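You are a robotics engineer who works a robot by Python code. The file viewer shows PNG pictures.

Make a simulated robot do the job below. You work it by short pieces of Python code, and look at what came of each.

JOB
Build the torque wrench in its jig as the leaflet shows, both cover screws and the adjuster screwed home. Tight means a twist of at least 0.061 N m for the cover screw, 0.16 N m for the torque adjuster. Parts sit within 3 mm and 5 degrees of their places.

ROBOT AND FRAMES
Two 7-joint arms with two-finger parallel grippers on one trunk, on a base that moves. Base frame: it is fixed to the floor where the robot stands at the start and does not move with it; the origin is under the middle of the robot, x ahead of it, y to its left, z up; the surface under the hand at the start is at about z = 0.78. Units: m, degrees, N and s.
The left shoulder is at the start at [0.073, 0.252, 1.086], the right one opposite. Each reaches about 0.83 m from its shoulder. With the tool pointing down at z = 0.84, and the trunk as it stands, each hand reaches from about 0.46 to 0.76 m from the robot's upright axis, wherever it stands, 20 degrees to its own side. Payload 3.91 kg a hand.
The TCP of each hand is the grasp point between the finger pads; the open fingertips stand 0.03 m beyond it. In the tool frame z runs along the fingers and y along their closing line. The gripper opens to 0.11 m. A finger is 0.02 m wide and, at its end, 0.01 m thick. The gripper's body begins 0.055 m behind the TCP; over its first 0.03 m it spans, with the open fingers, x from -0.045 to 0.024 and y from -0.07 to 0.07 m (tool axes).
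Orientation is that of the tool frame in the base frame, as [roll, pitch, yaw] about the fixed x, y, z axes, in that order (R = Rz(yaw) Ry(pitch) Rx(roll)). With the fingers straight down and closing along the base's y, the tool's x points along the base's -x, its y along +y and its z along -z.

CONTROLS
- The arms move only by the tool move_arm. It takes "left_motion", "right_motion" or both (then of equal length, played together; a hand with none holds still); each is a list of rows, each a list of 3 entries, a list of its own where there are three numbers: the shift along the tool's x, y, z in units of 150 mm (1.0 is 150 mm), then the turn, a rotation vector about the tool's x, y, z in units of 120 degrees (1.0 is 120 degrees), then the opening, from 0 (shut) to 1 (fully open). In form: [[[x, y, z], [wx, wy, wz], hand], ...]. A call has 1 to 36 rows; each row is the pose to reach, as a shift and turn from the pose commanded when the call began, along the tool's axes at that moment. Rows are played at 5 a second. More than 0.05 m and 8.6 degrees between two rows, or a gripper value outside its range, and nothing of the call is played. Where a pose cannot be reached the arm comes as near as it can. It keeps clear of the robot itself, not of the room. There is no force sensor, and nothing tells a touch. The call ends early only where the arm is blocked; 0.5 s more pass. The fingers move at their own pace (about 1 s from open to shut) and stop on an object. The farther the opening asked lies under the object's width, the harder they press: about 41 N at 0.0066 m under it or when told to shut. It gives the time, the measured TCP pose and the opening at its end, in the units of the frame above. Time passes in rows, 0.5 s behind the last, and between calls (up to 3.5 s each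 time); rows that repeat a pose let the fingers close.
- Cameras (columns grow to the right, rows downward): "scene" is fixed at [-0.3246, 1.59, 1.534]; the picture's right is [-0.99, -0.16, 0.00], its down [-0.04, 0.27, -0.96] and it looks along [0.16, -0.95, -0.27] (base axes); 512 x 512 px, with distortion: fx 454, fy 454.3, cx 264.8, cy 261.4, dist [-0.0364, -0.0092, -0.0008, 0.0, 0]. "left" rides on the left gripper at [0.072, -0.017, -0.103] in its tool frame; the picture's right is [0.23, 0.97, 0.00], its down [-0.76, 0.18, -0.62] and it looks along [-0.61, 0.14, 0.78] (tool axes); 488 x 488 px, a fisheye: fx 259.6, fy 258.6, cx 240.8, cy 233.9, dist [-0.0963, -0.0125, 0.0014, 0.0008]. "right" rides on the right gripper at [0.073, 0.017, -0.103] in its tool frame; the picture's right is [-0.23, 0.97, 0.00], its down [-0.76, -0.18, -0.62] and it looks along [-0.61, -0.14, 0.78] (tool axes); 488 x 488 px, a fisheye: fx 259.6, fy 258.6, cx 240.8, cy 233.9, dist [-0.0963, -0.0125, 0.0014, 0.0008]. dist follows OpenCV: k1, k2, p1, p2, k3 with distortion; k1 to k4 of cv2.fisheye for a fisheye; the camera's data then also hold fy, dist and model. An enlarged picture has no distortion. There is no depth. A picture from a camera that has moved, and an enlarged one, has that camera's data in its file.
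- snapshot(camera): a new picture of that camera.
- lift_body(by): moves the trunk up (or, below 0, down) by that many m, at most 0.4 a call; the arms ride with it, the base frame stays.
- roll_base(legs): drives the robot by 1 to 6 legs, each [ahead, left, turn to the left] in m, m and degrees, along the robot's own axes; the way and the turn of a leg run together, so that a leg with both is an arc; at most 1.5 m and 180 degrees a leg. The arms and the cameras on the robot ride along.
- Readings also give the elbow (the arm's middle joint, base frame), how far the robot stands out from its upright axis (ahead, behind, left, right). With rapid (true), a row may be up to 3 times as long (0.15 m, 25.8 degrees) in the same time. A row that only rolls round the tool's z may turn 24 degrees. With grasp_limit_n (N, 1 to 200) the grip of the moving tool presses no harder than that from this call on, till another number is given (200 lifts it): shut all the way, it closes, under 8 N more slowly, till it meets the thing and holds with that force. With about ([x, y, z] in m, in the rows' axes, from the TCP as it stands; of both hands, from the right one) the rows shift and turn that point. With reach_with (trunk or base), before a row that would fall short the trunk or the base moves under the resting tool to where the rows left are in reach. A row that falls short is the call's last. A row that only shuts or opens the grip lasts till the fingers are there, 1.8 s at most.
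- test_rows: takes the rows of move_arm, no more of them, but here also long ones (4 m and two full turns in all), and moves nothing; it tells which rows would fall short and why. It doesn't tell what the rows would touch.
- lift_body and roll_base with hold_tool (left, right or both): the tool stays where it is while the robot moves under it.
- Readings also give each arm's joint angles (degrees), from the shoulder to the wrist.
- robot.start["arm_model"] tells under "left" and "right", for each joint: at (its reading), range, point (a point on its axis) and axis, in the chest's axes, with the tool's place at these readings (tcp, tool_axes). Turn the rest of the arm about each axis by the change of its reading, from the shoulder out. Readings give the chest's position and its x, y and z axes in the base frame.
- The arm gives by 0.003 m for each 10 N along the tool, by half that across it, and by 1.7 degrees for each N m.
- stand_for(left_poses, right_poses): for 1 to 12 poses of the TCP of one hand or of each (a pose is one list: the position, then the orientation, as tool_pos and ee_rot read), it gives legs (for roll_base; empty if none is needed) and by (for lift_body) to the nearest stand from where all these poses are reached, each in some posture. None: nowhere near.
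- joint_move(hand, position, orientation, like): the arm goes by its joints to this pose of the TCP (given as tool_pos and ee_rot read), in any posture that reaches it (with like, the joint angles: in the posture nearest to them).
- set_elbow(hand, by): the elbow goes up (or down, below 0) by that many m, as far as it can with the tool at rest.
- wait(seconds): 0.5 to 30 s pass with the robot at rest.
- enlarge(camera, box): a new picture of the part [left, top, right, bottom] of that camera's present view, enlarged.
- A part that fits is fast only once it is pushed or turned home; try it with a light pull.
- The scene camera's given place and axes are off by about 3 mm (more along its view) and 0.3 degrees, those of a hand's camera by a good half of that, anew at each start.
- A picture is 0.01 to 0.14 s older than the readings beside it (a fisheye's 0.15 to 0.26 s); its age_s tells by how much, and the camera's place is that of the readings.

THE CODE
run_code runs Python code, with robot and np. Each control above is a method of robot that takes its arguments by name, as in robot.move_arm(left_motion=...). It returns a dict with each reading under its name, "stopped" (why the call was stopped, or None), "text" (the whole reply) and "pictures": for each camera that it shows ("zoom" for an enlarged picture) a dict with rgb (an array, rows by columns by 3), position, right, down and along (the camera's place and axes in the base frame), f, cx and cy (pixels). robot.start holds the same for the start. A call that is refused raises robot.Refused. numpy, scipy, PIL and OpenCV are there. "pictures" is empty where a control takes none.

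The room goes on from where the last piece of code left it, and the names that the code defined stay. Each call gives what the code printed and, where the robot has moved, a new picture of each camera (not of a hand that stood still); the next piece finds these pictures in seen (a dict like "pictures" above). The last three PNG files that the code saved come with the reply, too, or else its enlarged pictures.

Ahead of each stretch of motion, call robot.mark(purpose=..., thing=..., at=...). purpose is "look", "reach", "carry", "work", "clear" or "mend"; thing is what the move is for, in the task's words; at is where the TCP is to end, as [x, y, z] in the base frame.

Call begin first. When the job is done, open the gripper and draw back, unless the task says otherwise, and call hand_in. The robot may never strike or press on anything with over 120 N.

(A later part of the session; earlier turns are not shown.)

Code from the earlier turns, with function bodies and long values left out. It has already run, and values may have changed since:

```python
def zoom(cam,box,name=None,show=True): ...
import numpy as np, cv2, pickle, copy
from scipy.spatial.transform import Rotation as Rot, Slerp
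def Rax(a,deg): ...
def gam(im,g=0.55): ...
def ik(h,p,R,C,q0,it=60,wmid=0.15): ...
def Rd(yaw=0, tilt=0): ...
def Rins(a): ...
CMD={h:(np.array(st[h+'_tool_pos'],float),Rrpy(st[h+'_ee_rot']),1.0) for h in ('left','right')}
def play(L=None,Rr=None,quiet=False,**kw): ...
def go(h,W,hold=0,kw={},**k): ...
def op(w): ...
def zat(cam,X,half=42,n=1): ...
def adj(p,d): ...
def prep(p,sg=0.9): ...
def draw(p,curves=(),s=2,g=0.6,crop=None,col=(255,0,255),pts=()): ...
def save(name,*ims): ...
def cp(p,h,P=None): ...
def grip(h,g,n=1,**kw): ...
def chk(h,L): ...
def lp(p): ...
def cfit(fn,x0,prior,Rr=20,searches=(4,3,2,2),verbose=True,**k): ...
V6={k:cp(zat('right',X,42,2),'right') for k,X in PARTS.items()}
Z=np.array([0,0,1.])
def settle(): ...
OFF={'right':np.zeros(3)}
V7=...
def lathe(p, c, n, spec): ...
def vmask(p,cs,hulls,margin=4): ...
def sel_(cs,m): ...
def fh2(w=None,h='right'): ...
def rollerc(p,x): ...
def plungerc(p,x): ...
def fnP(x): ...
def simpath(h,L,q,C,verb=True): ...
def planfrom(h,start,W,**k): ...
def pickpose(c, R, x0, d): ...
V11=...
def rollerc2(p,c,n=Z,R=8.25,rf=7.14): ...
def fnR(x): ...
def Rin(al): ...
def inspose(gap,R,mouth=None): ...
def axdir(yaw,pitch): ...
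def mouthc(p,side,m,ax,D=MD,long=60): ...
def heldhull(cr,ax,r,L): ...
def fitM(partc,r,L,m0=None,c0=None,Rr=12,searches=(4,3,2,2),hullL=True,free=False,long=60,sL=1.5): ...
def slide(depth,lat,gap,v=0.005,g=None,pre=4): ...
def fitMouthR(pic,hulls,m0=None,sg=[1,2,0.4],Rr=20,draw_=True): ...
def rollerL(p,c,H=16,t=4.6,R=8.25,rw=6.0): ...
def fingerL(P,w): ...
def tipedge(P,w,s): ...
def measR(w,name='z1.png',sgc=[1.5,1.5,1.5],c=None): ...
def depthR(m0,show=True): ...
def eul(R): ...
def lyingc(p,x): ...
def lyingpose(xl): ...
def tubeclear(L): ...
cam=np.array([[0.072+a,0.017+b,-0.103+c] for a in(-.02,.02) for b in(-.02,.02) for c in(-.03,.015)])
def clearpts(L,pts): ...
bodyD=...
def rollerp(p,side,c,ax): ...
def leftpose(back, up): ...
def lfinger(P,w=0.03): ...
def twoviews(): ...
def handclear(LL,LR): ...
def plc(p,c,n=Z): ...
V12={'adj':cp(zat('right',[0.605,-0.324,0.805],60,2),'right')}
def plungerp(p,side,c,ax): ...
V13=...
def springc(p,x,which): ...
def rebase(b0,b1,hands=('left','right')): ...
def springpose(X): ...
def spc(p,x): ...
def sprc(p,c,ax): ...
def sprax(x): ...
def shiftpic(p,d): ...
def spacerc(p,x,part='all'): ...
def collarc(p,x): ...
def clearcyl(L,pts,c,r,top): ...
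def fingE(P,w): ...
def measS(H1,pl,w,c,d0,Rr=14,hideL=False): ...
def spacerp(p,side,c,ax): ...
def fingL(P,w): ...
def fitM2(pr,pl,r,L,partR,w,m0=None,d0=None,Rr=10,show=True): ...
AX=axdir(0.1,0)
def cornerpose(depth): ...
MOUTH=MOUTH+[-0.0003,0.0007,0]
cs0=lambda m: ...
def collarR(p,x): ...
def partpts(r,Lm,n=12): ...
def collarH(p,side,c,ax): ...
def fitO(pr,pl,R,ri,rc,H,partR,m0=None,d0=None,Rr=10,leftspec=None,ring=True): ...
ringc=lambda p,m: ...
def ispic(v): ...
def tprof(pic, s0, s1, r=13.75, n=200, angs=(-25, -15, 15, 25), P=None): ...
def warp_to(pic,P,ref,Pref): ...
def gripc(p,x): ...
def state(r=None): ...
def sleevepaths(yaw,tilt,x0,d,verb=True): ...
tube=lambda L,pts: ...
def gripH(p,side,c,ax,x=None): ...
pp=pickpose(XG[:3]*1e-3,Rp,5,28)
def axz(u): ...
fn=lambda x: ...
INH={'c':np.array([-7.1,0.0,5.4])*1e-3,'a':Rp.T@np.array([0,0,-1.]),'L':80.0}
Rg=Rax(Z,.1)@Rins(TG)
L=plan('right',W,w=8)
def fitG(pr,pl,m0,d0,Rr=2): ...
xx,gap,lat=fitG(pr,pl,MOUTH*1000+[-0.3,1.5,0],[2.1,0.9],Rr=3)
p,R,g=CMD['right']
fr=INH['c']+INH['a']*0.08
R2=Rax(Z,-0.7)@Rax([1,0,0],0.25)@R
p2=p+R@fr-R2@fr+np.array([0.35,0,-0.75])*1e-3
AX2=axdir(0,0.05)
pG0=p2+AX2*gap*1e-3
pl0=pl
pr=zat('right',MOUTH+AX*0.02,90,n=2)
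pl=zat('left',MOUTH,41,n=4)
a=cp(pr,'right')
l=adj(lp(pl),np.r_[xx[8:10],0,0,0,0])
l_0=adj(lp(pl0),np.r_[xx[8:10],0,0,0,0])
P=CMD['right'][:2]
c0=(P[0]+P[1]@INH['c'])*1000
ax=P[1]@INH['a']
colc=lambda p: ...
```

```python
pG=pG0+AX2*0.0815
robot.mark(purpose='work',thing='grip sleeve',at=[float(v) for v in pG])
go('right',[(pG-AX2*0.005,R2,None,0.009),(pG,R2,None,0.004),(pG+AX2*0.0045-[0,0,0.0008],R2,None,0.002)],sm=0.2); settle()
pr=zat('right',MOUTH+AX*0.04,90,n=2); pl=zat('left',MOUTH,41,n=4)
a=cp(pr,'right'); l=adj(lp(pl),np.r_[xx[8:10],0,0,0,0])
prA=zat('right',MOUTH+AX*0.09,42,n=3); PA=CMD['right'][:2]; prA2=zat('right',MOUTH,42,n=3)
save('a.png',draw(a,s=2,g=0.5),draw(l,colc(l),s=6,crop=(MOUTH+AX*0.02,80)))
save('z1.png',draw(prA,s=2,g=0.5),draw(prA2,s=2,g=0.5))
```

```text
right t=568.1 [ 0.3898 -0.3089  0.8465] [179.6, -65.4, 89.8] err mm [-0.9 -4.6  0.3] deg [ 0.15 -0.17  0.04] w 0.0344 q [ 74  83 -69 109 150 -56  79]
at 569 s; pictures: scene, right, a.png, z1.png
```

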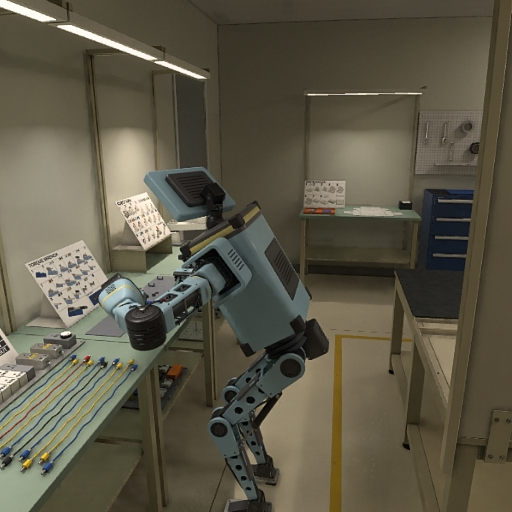

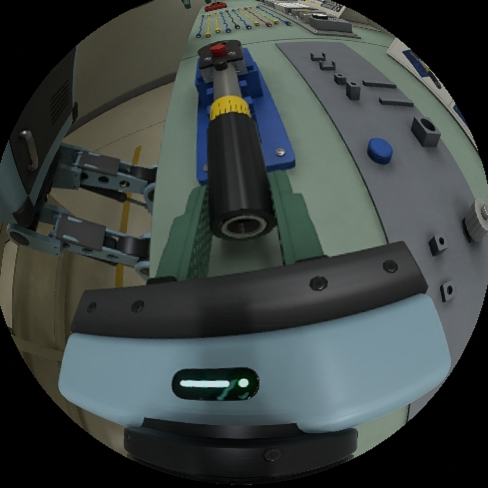

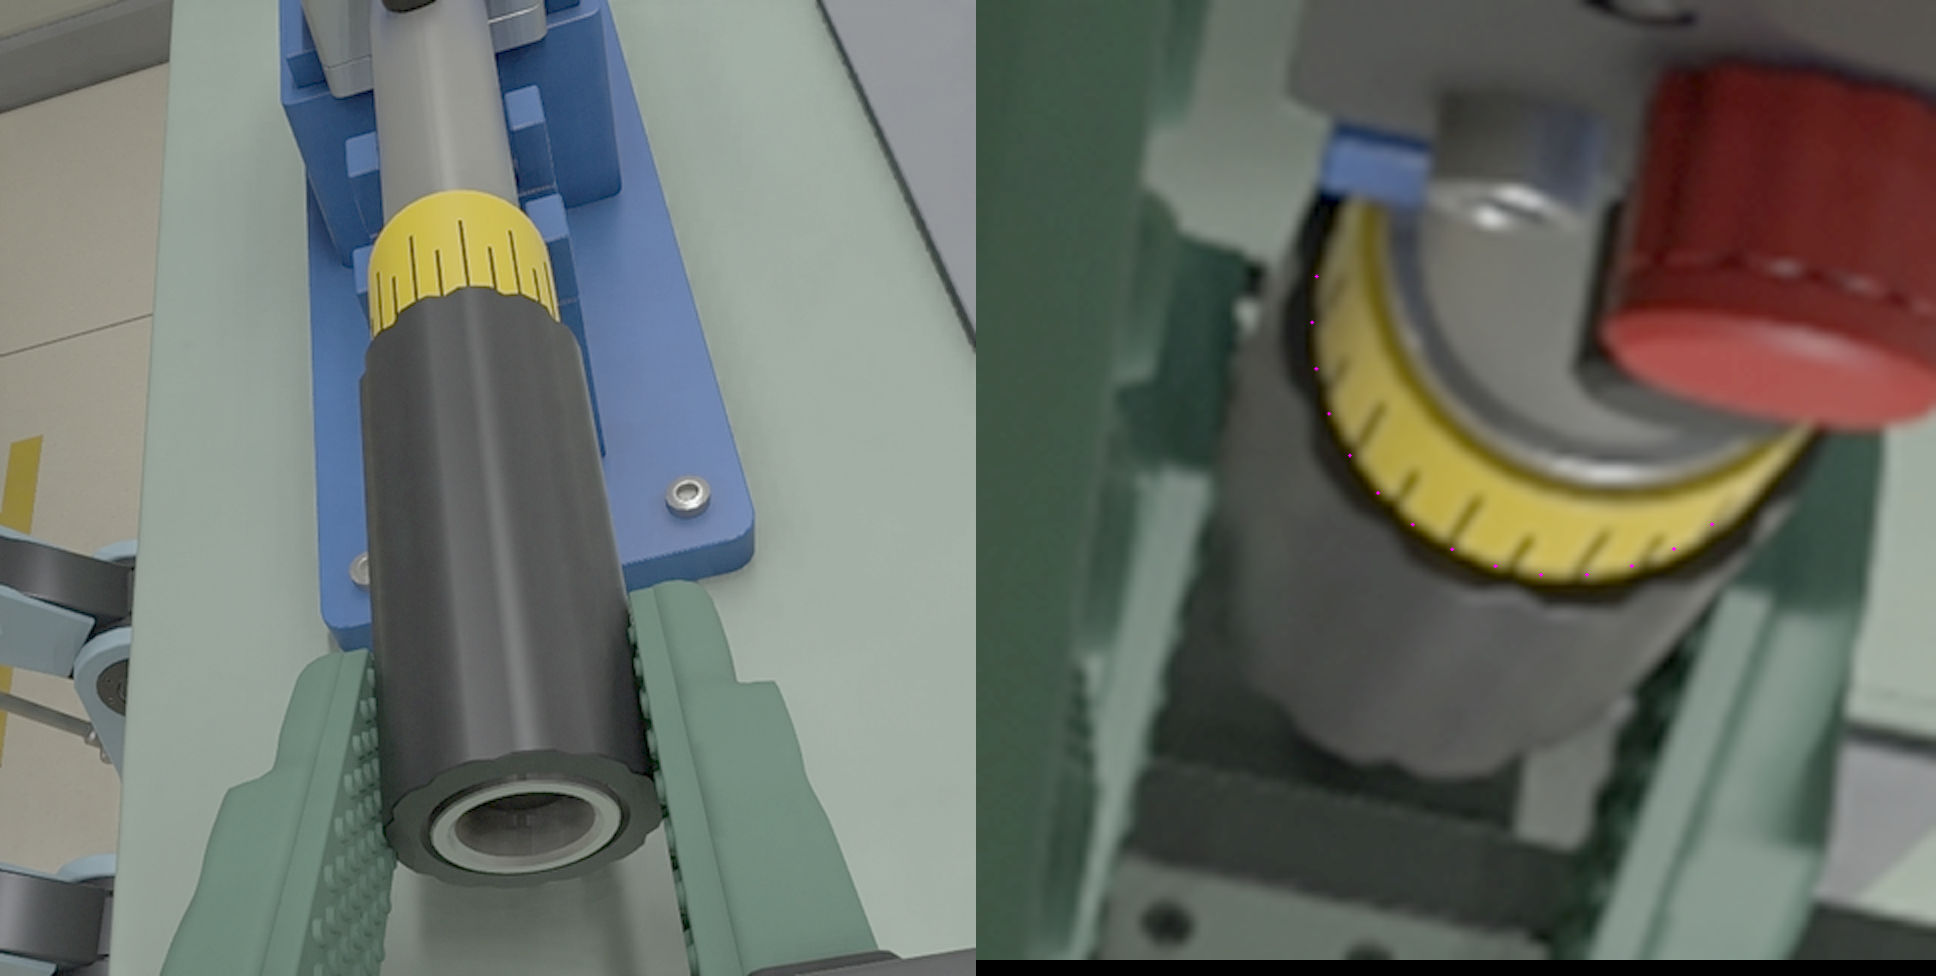

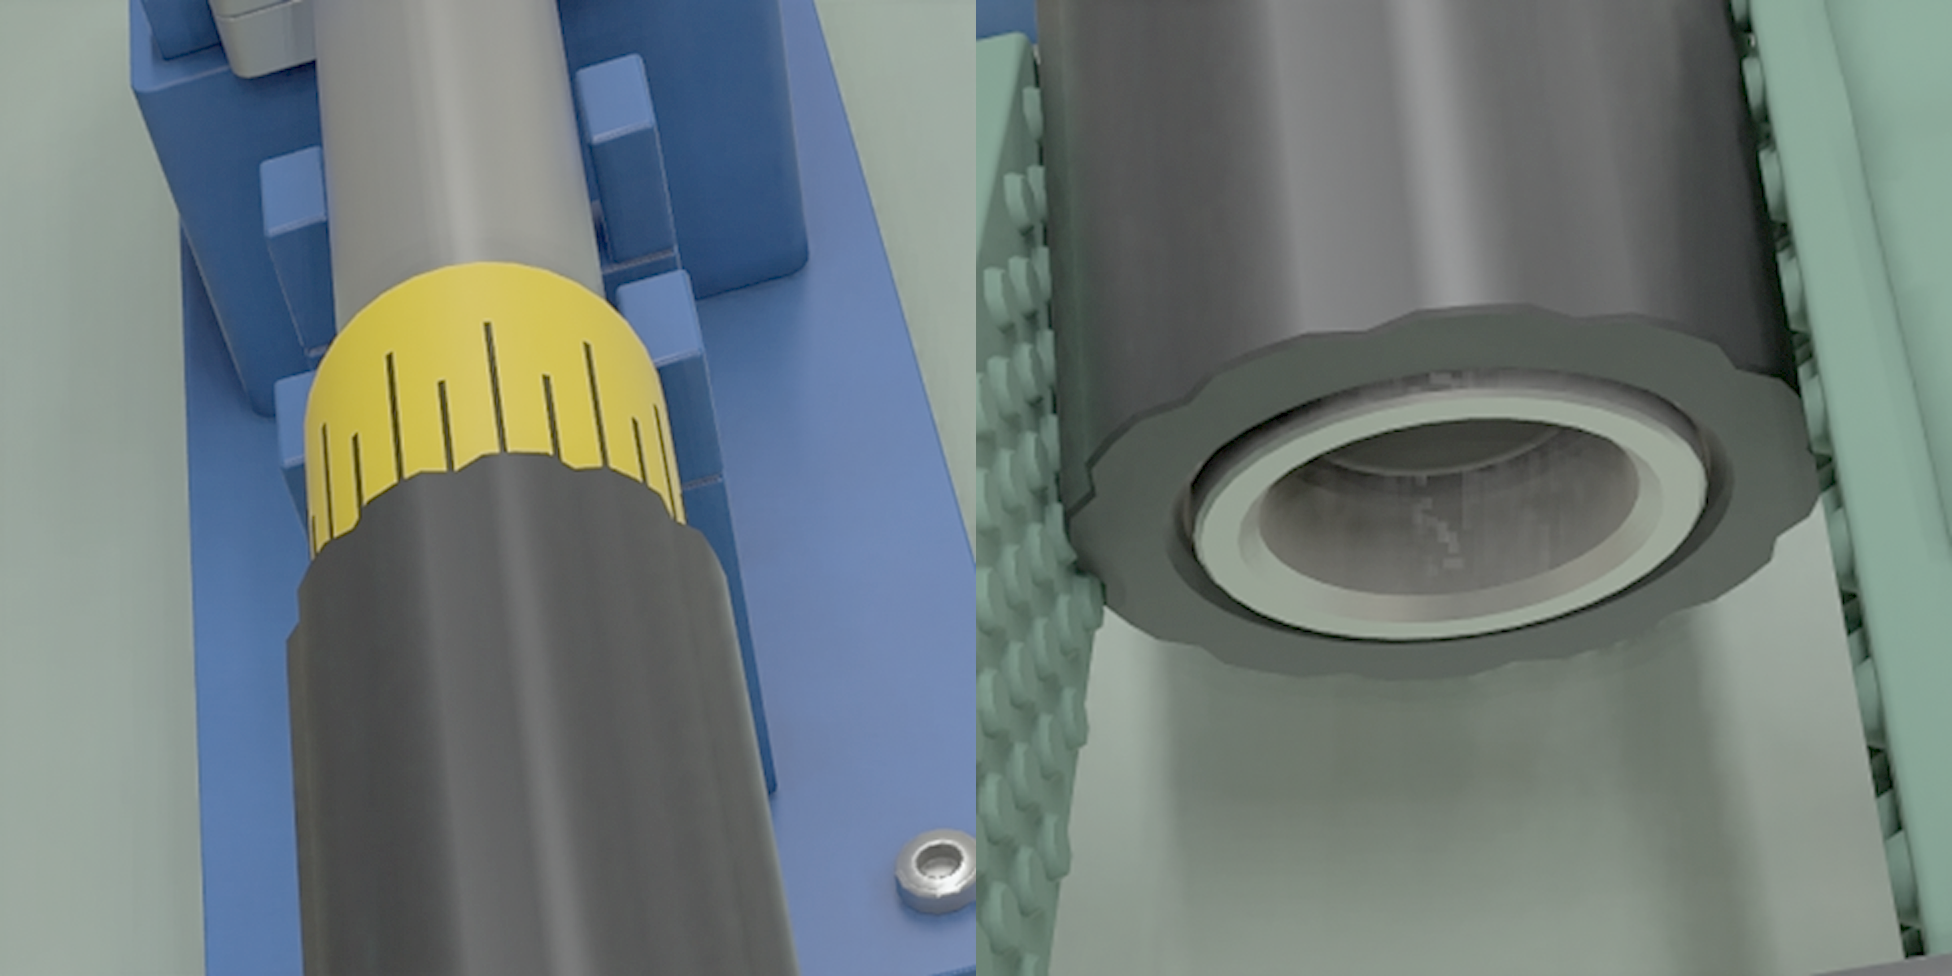

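```python
go('right',[(pG-AX2*0.0011+[0,0,0.0002],R2,None,0.002)],sm=0.2); settle()
prB=zat('right',MOUTH+AX*0.09,42,n=3); PB=CMD['right'][:2]; prB2=zat('right',MOUTH,42,n=3)
save('a.png',gam(cv2.resize(warp_to(prB,PB,prA,PA),None,fx=2,fy=2),.5),gam(cv2.resize(warp_to(prB2,PB,prA2,PA),None,fx=2,fy=2),.5))
```

```text
right t=569.7 [ 0.3899 -0.3089  0.8467] [179.5, -65.2, 89.7] err mm [-0.8  1.  -0.5] deg [-0.05 -0.21 -0.15] w 0.0344 q [ 74  84 -69 109 151 -56  78]
at 570 s; pictures: scene, a.png
```

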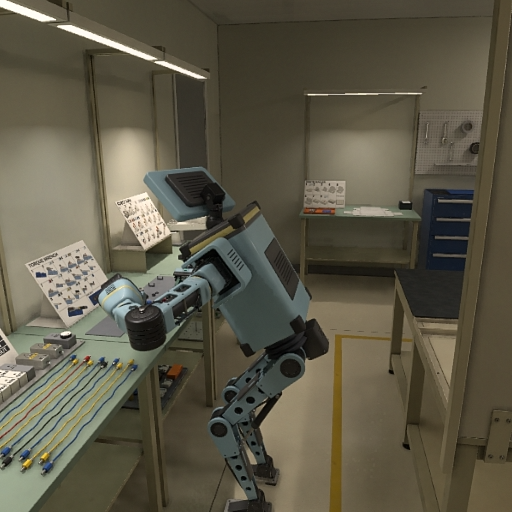

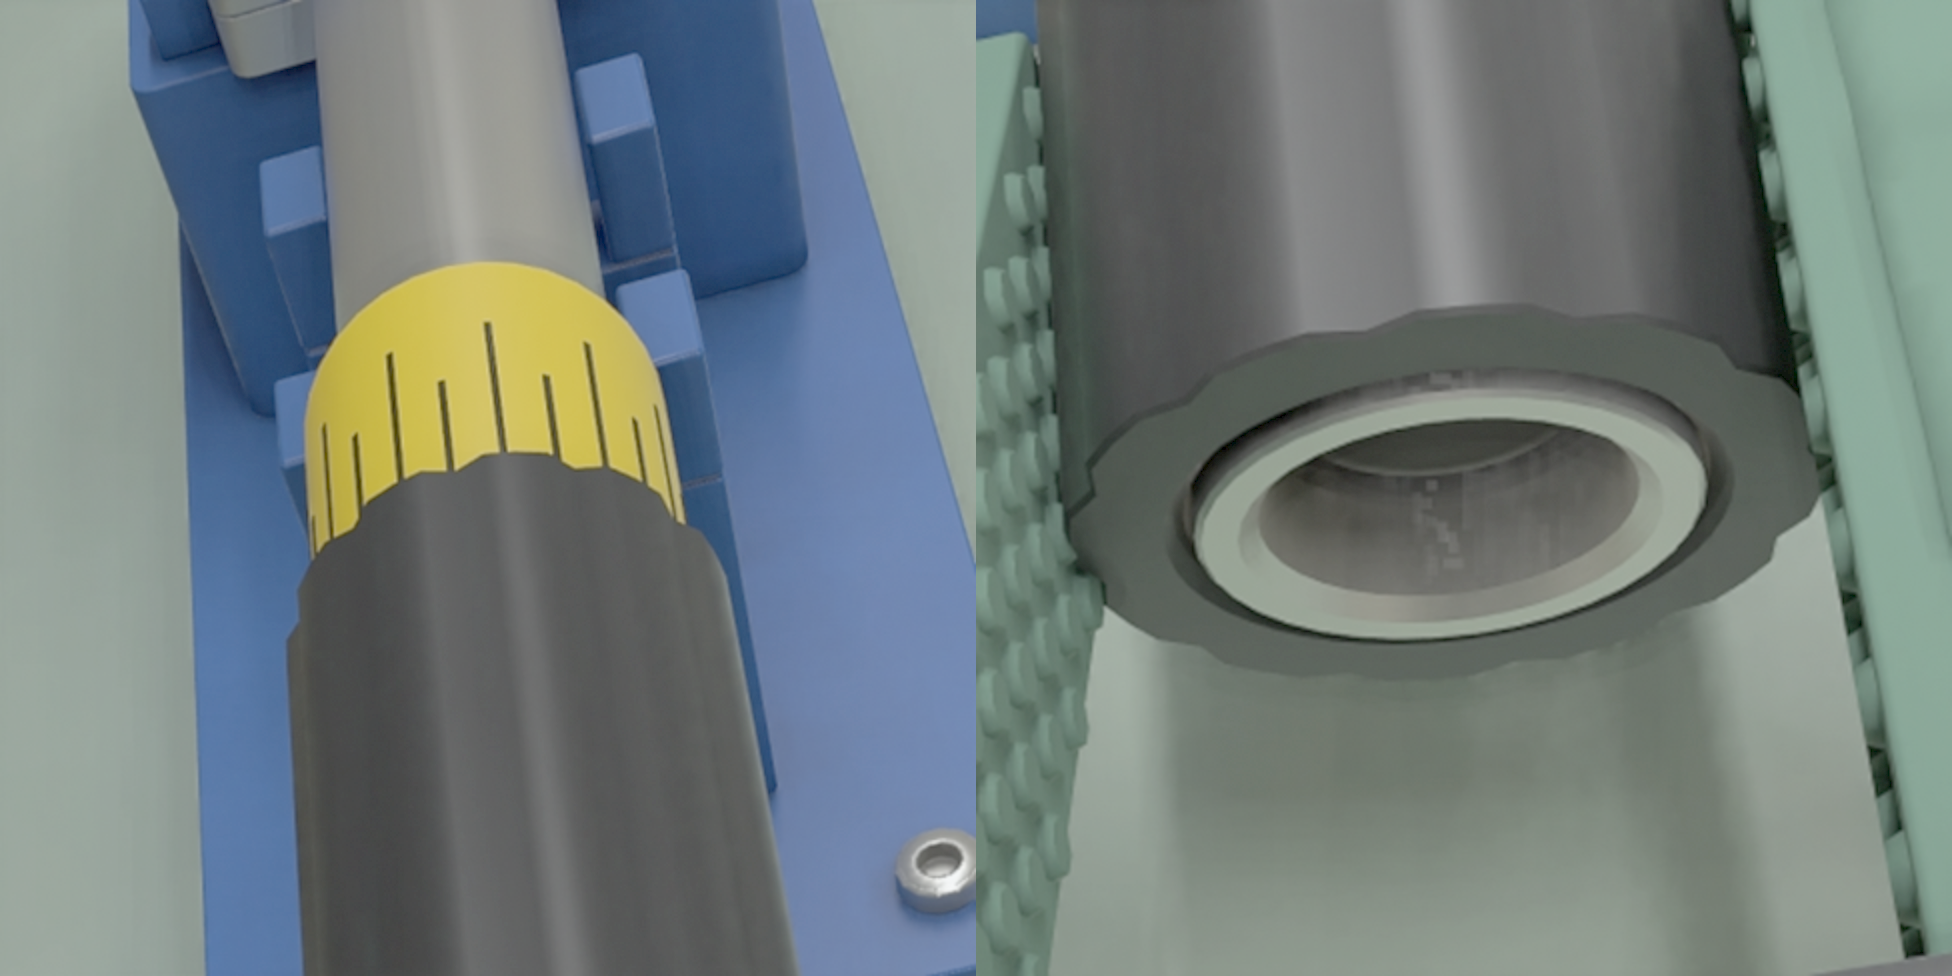

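```python
AD=np.array([0.605,-0.324,0.81])
V17={'adj':cp(zat('right',AD,42,n=2),'right'),'ladj':adj(lp(zat('left',AD,41,n=3)),np.r_[2.3,1.4,0,0,0,0]),'cap':cp(zat('right',[0.522,-0.228,0.79],42,n=2),'right')}
def adjc(p,x,low=False):
    c=x[:3];R,H,rs,hs=x[3:7]
    cs=lathe(p,c,Z,[('far',0,R-0.3,80),('near',0,R-0.3,80),('sil',1,R-0.2,H-1),('near',H,R-0.3,70),('near',0,rs,70)])
    return cs+lathe(p,c+[0,0,hs],Z,[('far',0.6,rs-0.4,70),('sil',1.5,rs,hs-0.5)])
XA=np.array([605,-324,816,18,22,7,8.])
ps_=[V7['adj'],V11['adj'],V12['adj'],V6['adj'],V13['adj'],V17['adj'],V17['ladj']]
save('a.png',*[draw(p,adjc(p,XA),s=1) for p in ps_[:4]]); save('z1.png',*[draw(p,adjc(p,XA),s=3,crop=(AD,100)) for p in ps_[4:]])
```

```text
at 570 s; pictures: a.png, z1.png
```

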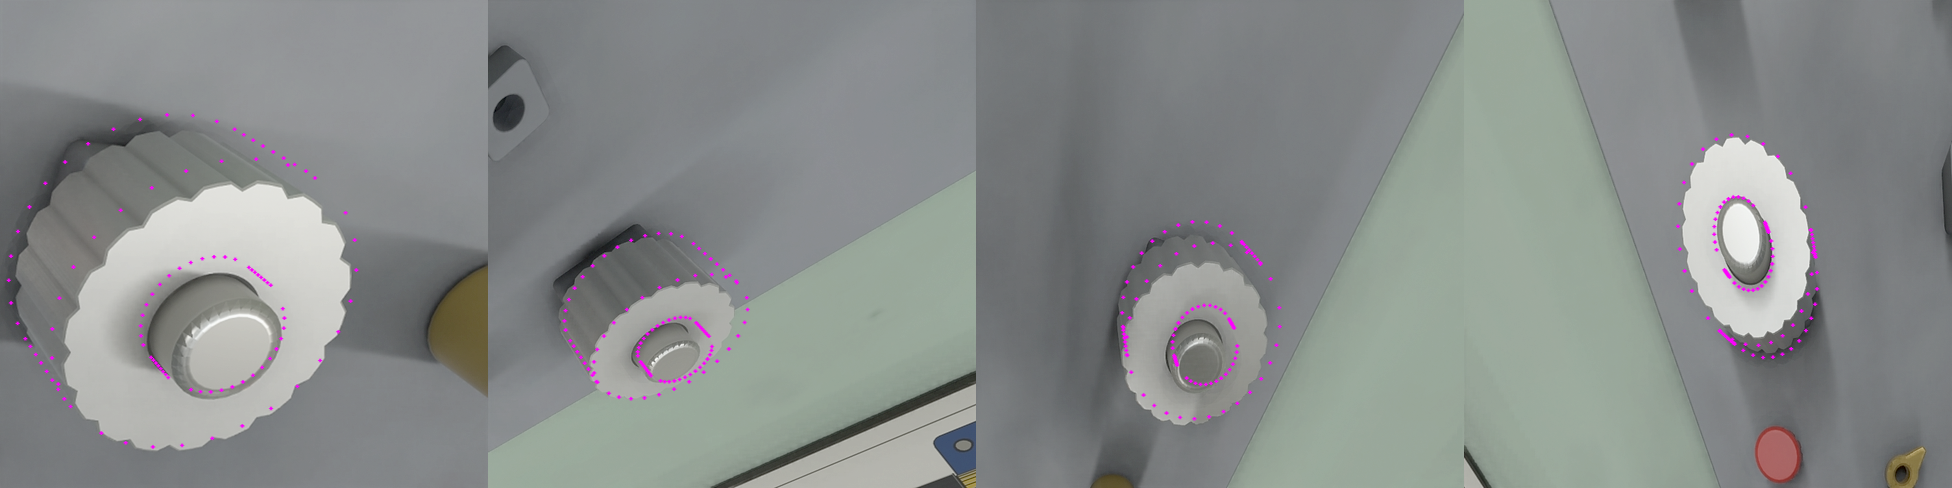

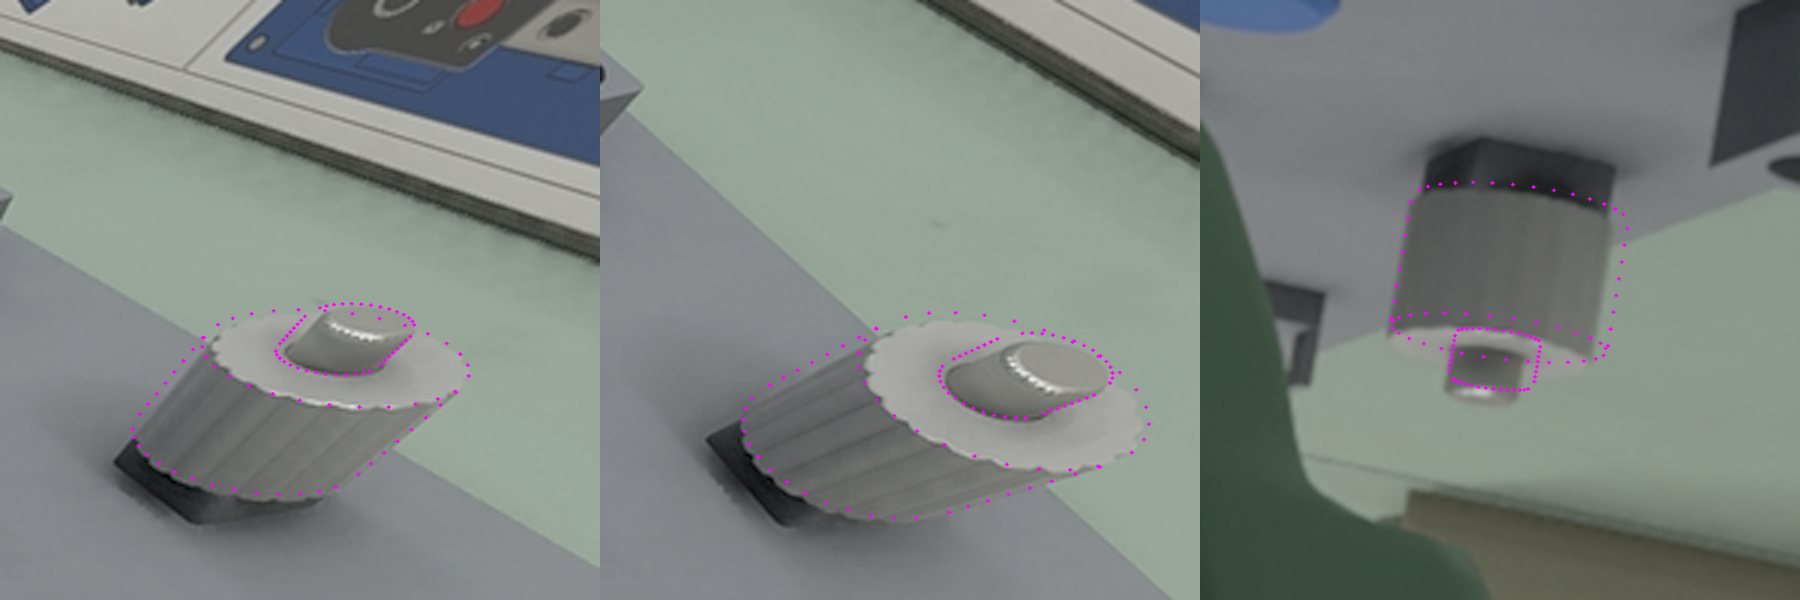

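```python
x0=np.r_[603.8,-326,816.5,17.2,22,6.1,8.5,np.zeros(3*len(ps_))]
for p in ps_: p['_g']=prep(p)
def fn(x):
    o=[]
    for i,p in enumerate(ps_):
        q=adj(p,np.r_[x[7+3*i:10+3*i],0,0,0]); o.append((q,adjc(q,x[:7])))
    return o
x=cfit(fn,x0,lambda y:(y-x0)/np.r_[3,3,2,1,2,1,2,np.ones(3*len(ps_))*1.0],Rr=14,searches=(5,4,3,2))
o=fn(x); save('a.png',*[draw(p,c,s=1) for p,c in o[:4]]); save('z1.png',*[draw(p,c,s=3,crop=(AD,100)) for p,c in o[4:]])
```

```text
shifts [array([-10.,  -1.]), array([0., 0.]), array([-1.,  1.]), array([0., 8.]), array([0., 0.]), array([-2.,  0.]), array([1., 2.])]
fit [ 603.91 -325.33  817.09   16.88   23.84    6.55    7.66    0.53    0.37   -0.67    0.49    0.05   -0.62    0.74   -1.65    0.83    0.34   -0.78   -0.92
   -0.07   -0.52    0.05   -0.09   -0.15   -0.64   -0.12   -1.47   -0.1 ] 
 sd [0.47 0.45 0.58 0.07 0.15 0.04 0.12 0.48 0.51 0.59 0.54 0.46 0.59 0.44 0.54 0.59 0.45 0.61 0.57 0.74 0.58 0.62 0.78 0.5  0.58 0.53 0.57 0.97] medres 0.14
at 570 s; pictures: a.png, z1.png
```

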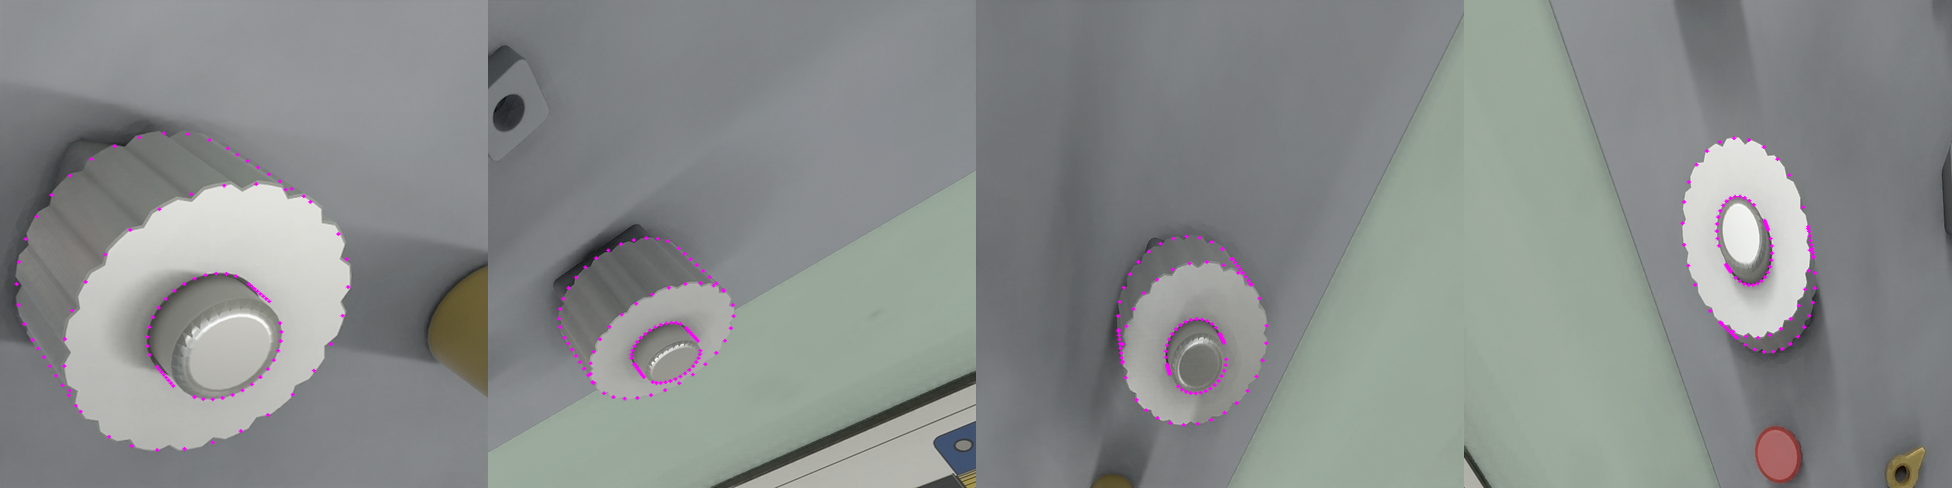

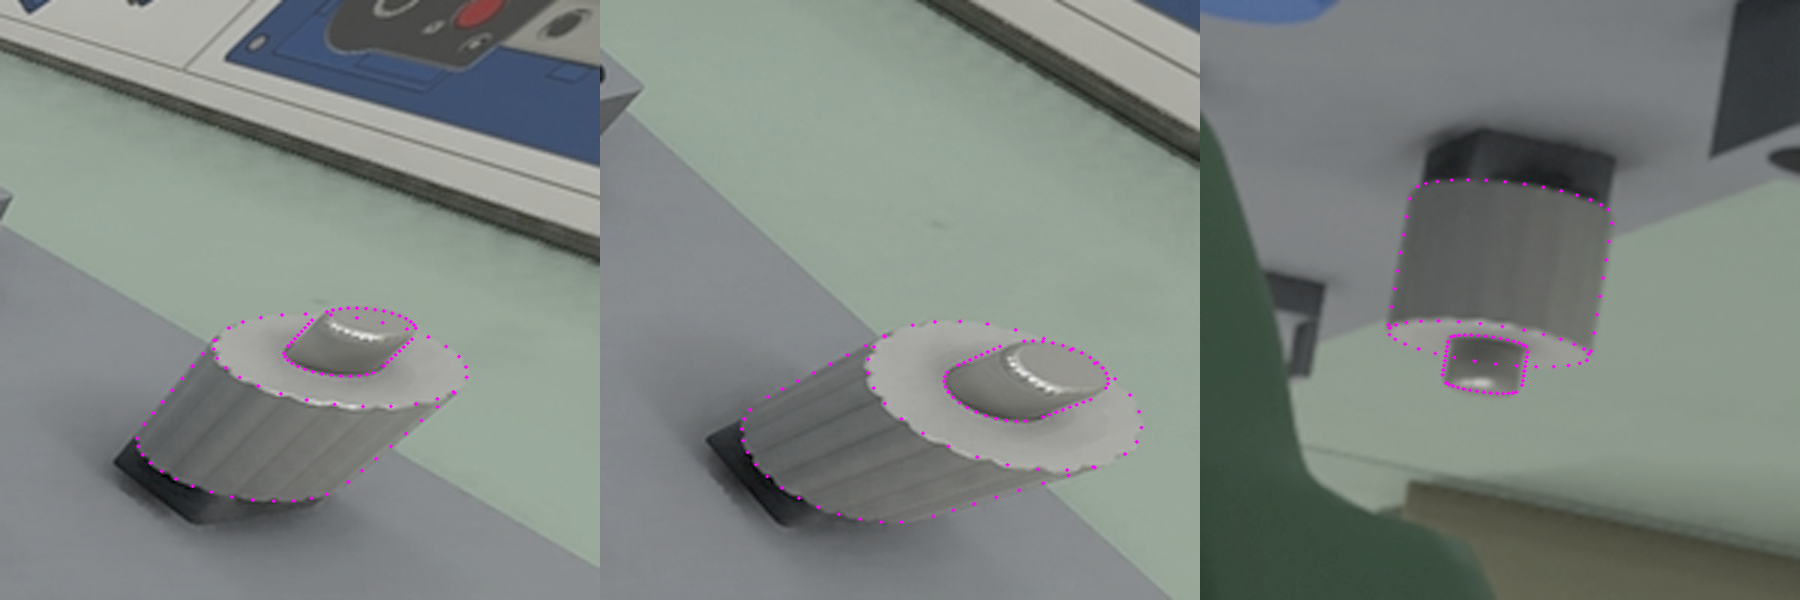

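```python
XA=x[:7].copy()
boxB=np.array([[x_,y_,z_] for x_ in (-0.045,0.026) for y_ in (-0.072,0.072) for z_ in (-0.055,-0.085)]+[[x_,y_,-0.125] for x_ in (-0.035,0.03) for y_ in (-0.07,0.07)])
wr2=np.array([[0.055*np.cos(t),0.055*np.sin(t),z_] for t in np.linspace(0,2*np.pi,16,endpoint=False) for z_ in (-0.15,-0.22,-0.25)])
HP=np.r_[boxB,cam,wr2]
C,qR,qL=state()
def cone(a,th,s,x0=2,rear=None):
    # fingertip plane crosses the axis s mm behind the mouth
    R=Rax(Z,.1)@Rax([0,1,0],th)@Rins(a); return MOUTH-AX*s*1e-3-R@np.array([x0*1e-3,0,0.03]),R
for a_ in (20,30,40,50,60,75,90):
    print('a',a_)
    for sg in (-1,1):
        q=qR.copy(); p,R=cone(a_,0,14); q=ik('right',p,R,C,q)[0]; s=''
        for th in range(0,101,10):
            p,R=cone(a_,sg*th,14); q,e,m,el=ik('right',p,R,C,q,it=40)
            s+=' %d:(%.0f,%.0f%s)'%(sg*th,((p+HP@R.T)[:,2].min()-0.78)*1000,m,'!' if e>1e-3 else '')
        print('  ',s)
```

```text
a 20
    0:(44,20) -10:(32,34) -20:(20,33) -30:(10,32) -40:(1,33) -50:(-6,33) -60:(-11,33) -70:(-14,32) -80:(-14,31) -90:(-13,30) -100:(-23,28)
    0:(44,20) 10:(32,31) 20:(20,26) 30:(10,23) 40:(1,21) 50:(-6,19) 60:(-11,17) 70:(-14,16) 80:(-14,13) 90:(-13,8) 100:(-23,3)
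a 30
    0:(61,19) -10:(49,15) -20:(36,9) -30:(25,3) -40:(14,0!) -50:(5,0!) -60:(-2,0!) -70:(-8,0!) -80:(-11,0!) -90:(-13,0!) -100:(-27,0!)
    0:(61,19) 10:(49,23) 20:(36,28) 30:(25,26) 40:(14,21) 50:(5,17) 60:(-2,14) 70:(-8,11) 80:(-11,8) 90:(-13,6) 100:(-27,3)
a 40
    0:(78,30) -10:(65,28) -20:(52,24) -30:(39,19) -40:(27,15) -50:(16,11) -60:(6,2) -70:(-2,0!) -80:(-8,0!) -90:(-13,0!) -100:(-31,0!)
    0:(78,30) 10:(65,32) 20:(52,32) 30:(39,27) 40:(27,21) 50:(16,16) 60:(6,11) 70:(-2,7) 80:(-8,3) 90:(-13,0!) 100:(-31,0!)
a 50
    0:(94,28) -10:(81,23) -20:(67,19) -30:(54,15) -40:(40,13) -50:(27,12) -60:(14,9) -70:(4,0!) -80:(-6,0!) -90:(-13,0!) -100:(-33,0!)
    0:(94,28) 10:(81,34) 20:(67,32) 30:(54,25) 40:(40,19) 50:(27,14) 60:(14,9) 70:(4,3) 80:(-6,0!) 90:(-13,0!) 100:(-33,0!)
a 60
    0:(109,24) -10:(96,18) -20:(82,13) -30:(67,8) -40:(51,6) -50:(36,5) -60:(22,5) -70:(9,0!) -80:(-3,11) -90:(-13,15) -100:(-37,21)
    0:(109,24) 10:(96,30) 20:(82,29) 30:(67,22) 40:(51,17) 50:(36,12) 60:(22,7) 70:(9,0) 80:(-3,0!) 90:(-13,0!) 100:(-37,0!)
a 75
    0:(129,18) -10:(116,11) -20:(100,5) -30:(84,0) -40:(67,0!) -50:(49,0!) -60:(32,0!) -70:(16,0!) -80:(1,0!) -90:(-13,0!) -100:(-42,0!)
    0:(129,18) 10:(116,26) 20:(100,23) 30:(84,20) 40:(67,15) 50:(49,10) 60:(32,4) 70:(16,0!) 80:(1,0!) 90:(-13,0!) 100:(-42,0!)
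a 90
    0:(144,15) -10:(131,7) -20:(115,0) -30:(97,0!) -40:(78,0!) -50:(59,0!) -60:(39,0!) -70:(21,0!) -80:(3,0!) -90:(-13,0!) -100:(-43,0!)
    0:(144,15) 10:(131,22) 20:(115,20) 30:(97,17) 40:(78,13) 50:(59,8) 60:(39,2) 70:(21,0!) 80:(3,0!) 90:(-13,0!) 100:(-43,0!)
at 570 s; pictures: none, as the robot has not moved
```

```python
TA=50; Rp=Rd(-35,TA); pp=pickpose(XA[:3]*1e-3,Rp,4,16.5); hov=pp+[0,0,0.030]
p,R,g=CMD['right']; Rm=Slerp([0,1],Rot.from_matrix([R,Rp]))
W=[(p+[0,-0.012,0.03],R,op(0.048),0.025),(np.array([0.435,-0.335,0.92]),Rm(0.25).as_matrix(),op(0.05)),(hov+[-0.025,0.005,0.03],Rm(0.88).as_matrix(),op(0.05)),(hov,Rp,op(0.05),0.02)]
L1=planfrom('right',(p,R,op(0.046)),W,w=8.2); print(len(L1),chk('right',L1+[(pp,Rp,op(0.05))])); simpath('right',L1+[(pp,Rp,0)],qR,C)
def wrenchclear(L,pts):
    out=[]
    for p,R,g in L:
        X=p+pts@R.T; rr=np.hypot(X[:,0]-MOUTH[0],X[:,2]-MOUTH[2]); out.append(np.min(np.hypot((rr-0.018).clip(0),np.maximum(MOUTH[1]-X[:,1],0)+np.maximum(X[:,1]+0.06,0))))
    return (np.array(out)*1000).round(0)
def fingpts(g):
    w=g*0.11/2; return np.array([[x_,s*(w+t),z_] for x_ in (-0.01,0,0.01) for s in (-1,1) for t in (0,0.01) for z_ in np.linspace(-0.05,0.03,9)])
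Lf_=L1+[(pp,Rp,op(0.044))]
print('body',wrenchclear(Lf_,np.r_[bodyD,HP])); print('fing',[wrenchclear([l],fingpts(l[2]))[0] for l in Lf_])
camD=np.array([[x_,y_,z_] for x_ in np.linspace(0.052,0.092,4) for y_ in np.linspace(-0.003,0.037,4) for z_ in np.linspace(-0.133,-0.088,4)])
for nm,c,r_,t in [('gear',[0.605,-0.203],0.025,0.815),('screwstand',[0.539,-0.329],0.01,0.80),('cap',[0.522,-0.228],0.015,0.796)]: print(nm,clearcyl(Lf_,np.r_[bodyD,HP,camD,fingpts(0.45)],c,r_,t))
print('adj',[clearcyl([l],np.r_[bodyD,HP,camD,fingpts(l[2])],XA[:2]*1e-3,0.017,0.825) for l in L1])
```

```text
20 every row is in reach
  q [103.  47. -94. 109.  24. -89. 104.] minmargin 14 maxerr 0.0000 elbow [ 0.306 -0.484  1.015] wrist [ 0.468 -0.23   0.945] sum|dq| [ 52.  39.  67.  14. 126.  36.  29.]
body [ 56.  64.  76.  87.  99. 111. 116. 112. 104.  97.  91.  86.  83.  82.  83.  76.  69.  58.  52.  51.  44.]
fing [np.float64(5.0), np.float64(5.0), np.float64(7.0), np.float64(9.0), np.float64(15.0), np.float64(25.0), np.float64(34.0), np.float64(36.0), np.float64(40.0), np.float64(49.0), np.float64(60.0), np.float64(74.0), np.float64(88.0), np.float64(100.0), np.float64(110.0), np.float64(117.0), np.float64(120.0), np.float64(123.0), np.float64(126.0), np.float64(127.0), np.float64(123.0)]
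gear 24
screwstand 21
cap 16
adj [136, 138, 140, 139, 142, 139, 131, 119, 106, 93, 82, 71, 62, 54, 47, 38, 26, 14, 9, 8]
at 570 s; pictures: scene
```

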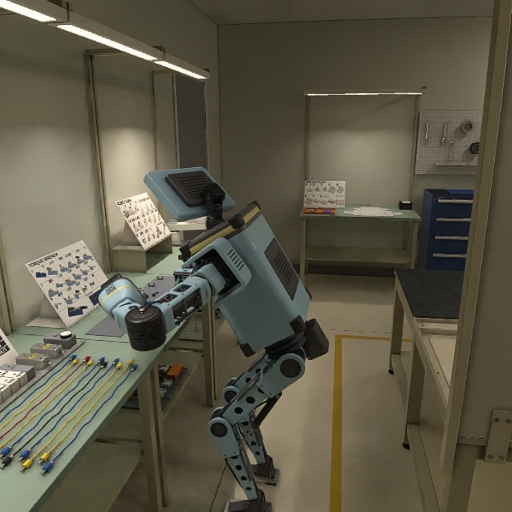

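```python
robot.mark(purpose='clear',thing='grip sleeve',at=[float(v) for v in L1[3][0]])
grip('right',op(0.046))
robot.mark(purpose='reach',thing='torque adjuster',at=[float(v) for v in pp])
play(None,L1); settle()
a=cp(zat('right',XA[:3]*1e-3-[0,0,0.01],60,n=2),'right')
def adjH(p,side,c,ax):
    R,H,rs,hs=XA[3:7]
    return lathe(p,c,-ax,[('near',0,R-0.3,80),('sil',1,R-0.2,H-1),('near',H,R-0.3,70),('near',0,rs,70)])+lathe(p,c-ax*hs,-ax,[('far',0.6,rs-0.4,70),('sil',1.5,rs,hs-0.5)])
fg=[h-OFF['right'] for h in fh2()]
Mk=vmask(a,adjH(a,'right',XA[:3],-Z),fg,3)
fn=lambda x:[(a,sel_(adjH(a,'right',x,-Z),Mk))]
x=cfit(fn,XA[:3],lambda y:(y-XA[:3])/[2,2,1.5],Rr=14)
plS=zat('left',MOUTH,41,n=4)
save('a.png',draw(a,fn(x)[0][1],s=2),draw(lp(plS),s=2))
```

```text
right t=570.8 [ 0.3909 -0.3092  0.8466] [179.5, -65.2, 89.7] err mm [ 0.2  0.7 -0.6] deg [-0.05 -0.21 -0.15] w 0.0461 q [ 74  84 -69 109 151 -57  78]
right t=575.1 [ 0.5858 -0.314   0.8525] [179.8, 49.9, 144.9] err mm [-1.4 -0.4 -0.4] deg [0.16 0.01 0.05] w 0.0502 q [104  49 -90 111  26 -91 101]
shifts [array([2., 2.])]
fit [ 603.91 -324.87  817.7 ] 
 sd [0.38 0.31 0.19] medres 0.08
at 576 s; pictures: scene, right, a.png
```

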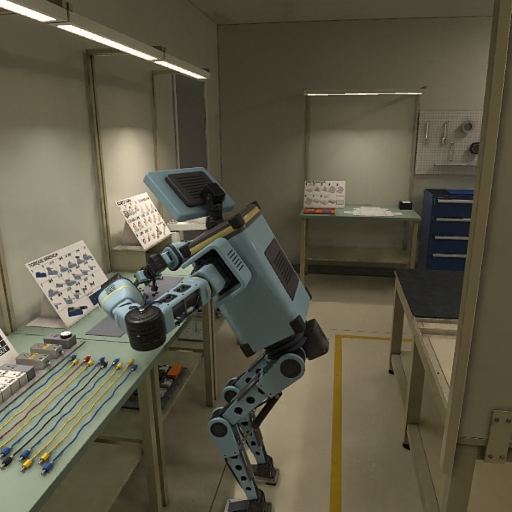

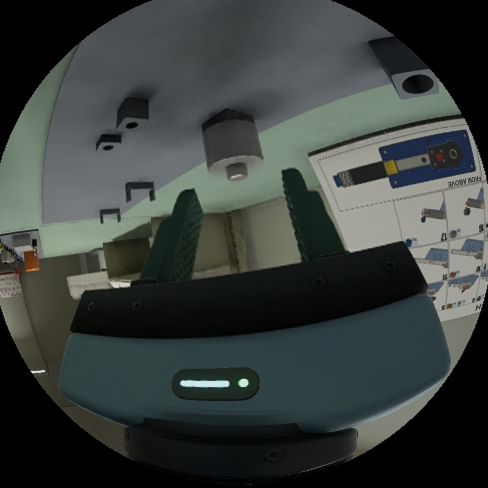

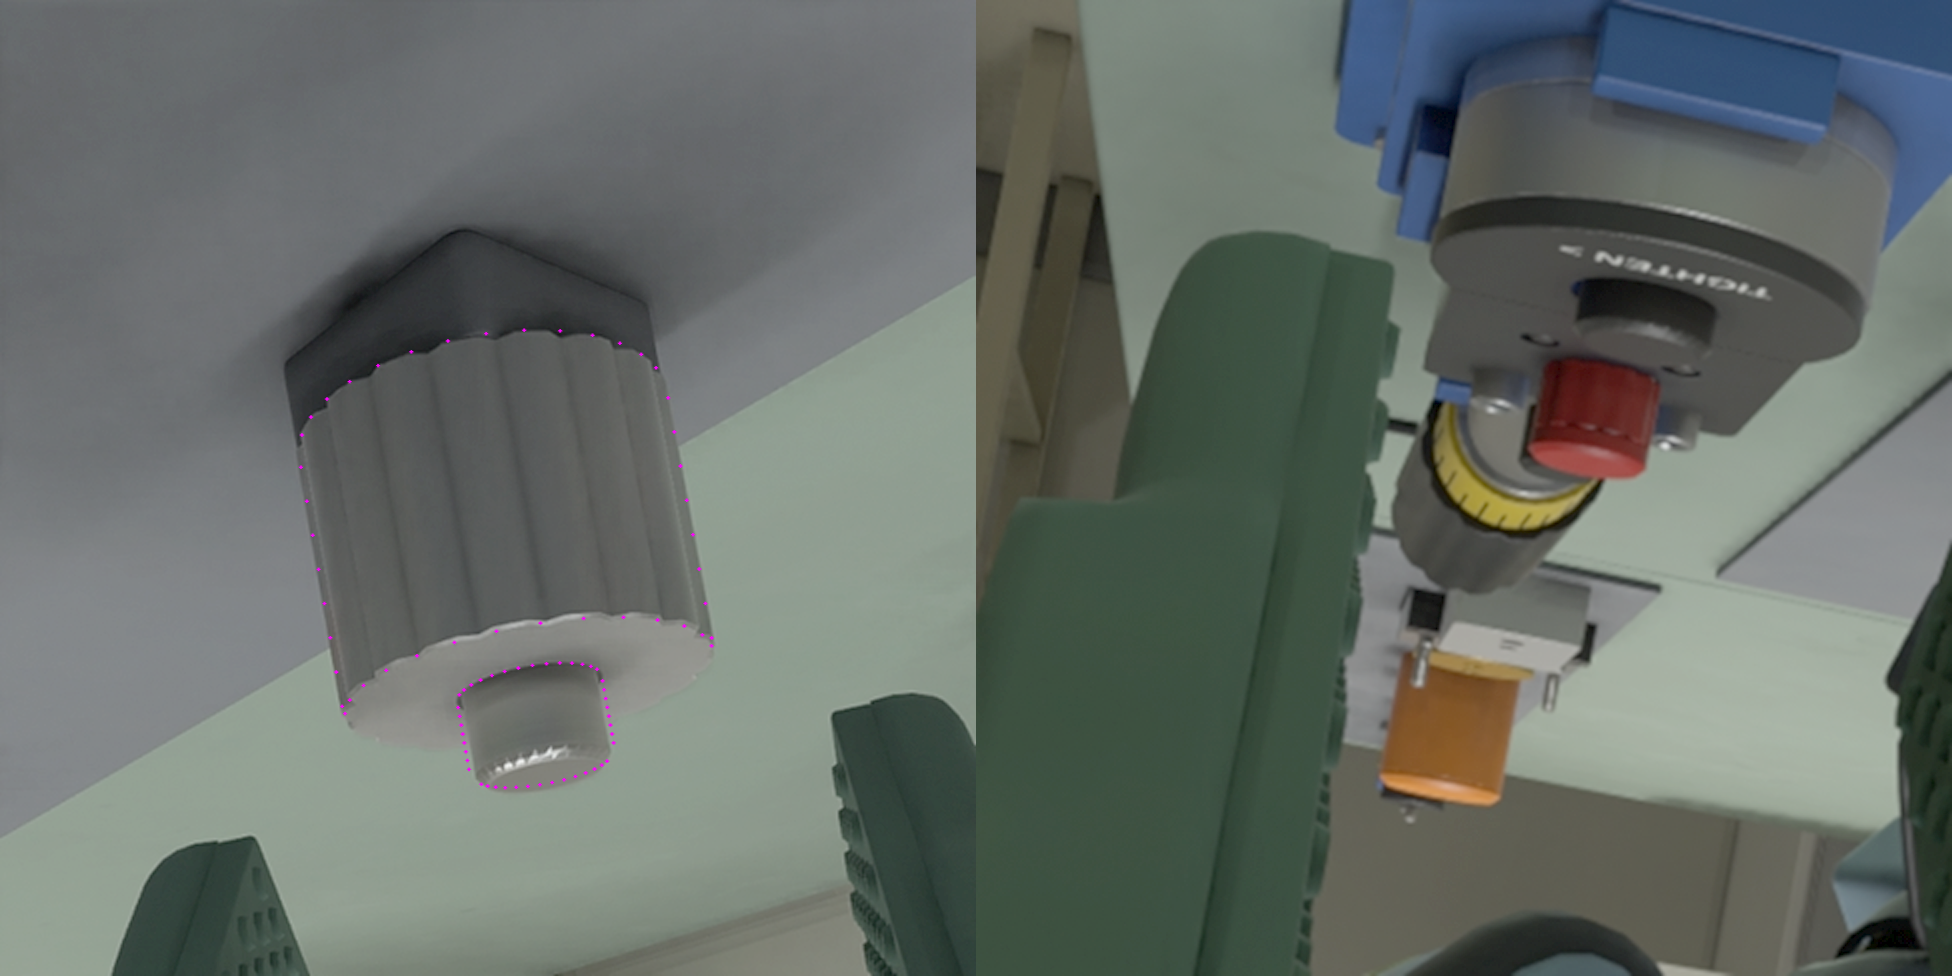

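```python
XA[:3]=x; pp=pickpose(XA[:3]*1e-3,Rp,4,16.3)
lf1=zoom('right',[320,110,470,260]); lf2=zoom('right',[385,165,485,265])
robot.mark(purpose='reach',thing='torque adjuster',at=[float(v) for v in pp])
go('right',[(pp,Rp,op(0.042),0.012)])
grip('right',0.0,grasp_limit_n=20); settle()
a=cp(zat('right',XA[:3]*1e-3-[0,0,0.012],60,n=2),'right')
fg=[h-OFF['right'] for h in fh2()]
Mk=vmask(a,adjH(a,'right',XA[:3],-Z),fg,3)
fn=lambda x:[(a,sel_(adjH(a,'right',x,-Z),Mk))]
x=cfit(fn,XA[:3],lambda y:(y-XA[:3])/[1,1,1.5],Rr=10)
print((Rp.T@(x[:3]-pp*1000)).round(2))
save('a.png',draw(a,fn(x)[0][1],s=2)); save('z1.png',draw(lf1,s=2)[::-1,::-1],draw(lf2,s=2)[::-1,::-1])
```

```text
right t=576.9 [ 0.5874 -0.3139  0.8228] [179.7, 49.9, 144.7] err mm [ 0.2 -0.7 -0.9] deg [ 0.22 -0.03 -0.07] w 0.0423 q [101  48 -90 109  23 -89 102]
right t=577.9 [ 0.5874 -0.3139  0.8229] [179.7, 49.9, 144.7] err mm [ 0.2 -0.7 -0.8] deg [ 0.22 -0.03 -0.07] w 0.0331 q [101  48 -90 109  23 -89 102]
shifts [array([-1.,  1.])]
fit [ 604.51 -325.35  817.64] 
 sd [0.25 0.31 0.08] medres 0.12
[-8.93 -0.05 20.15]
at 578 s; pictures: scene, right, a.png, z1.png
```

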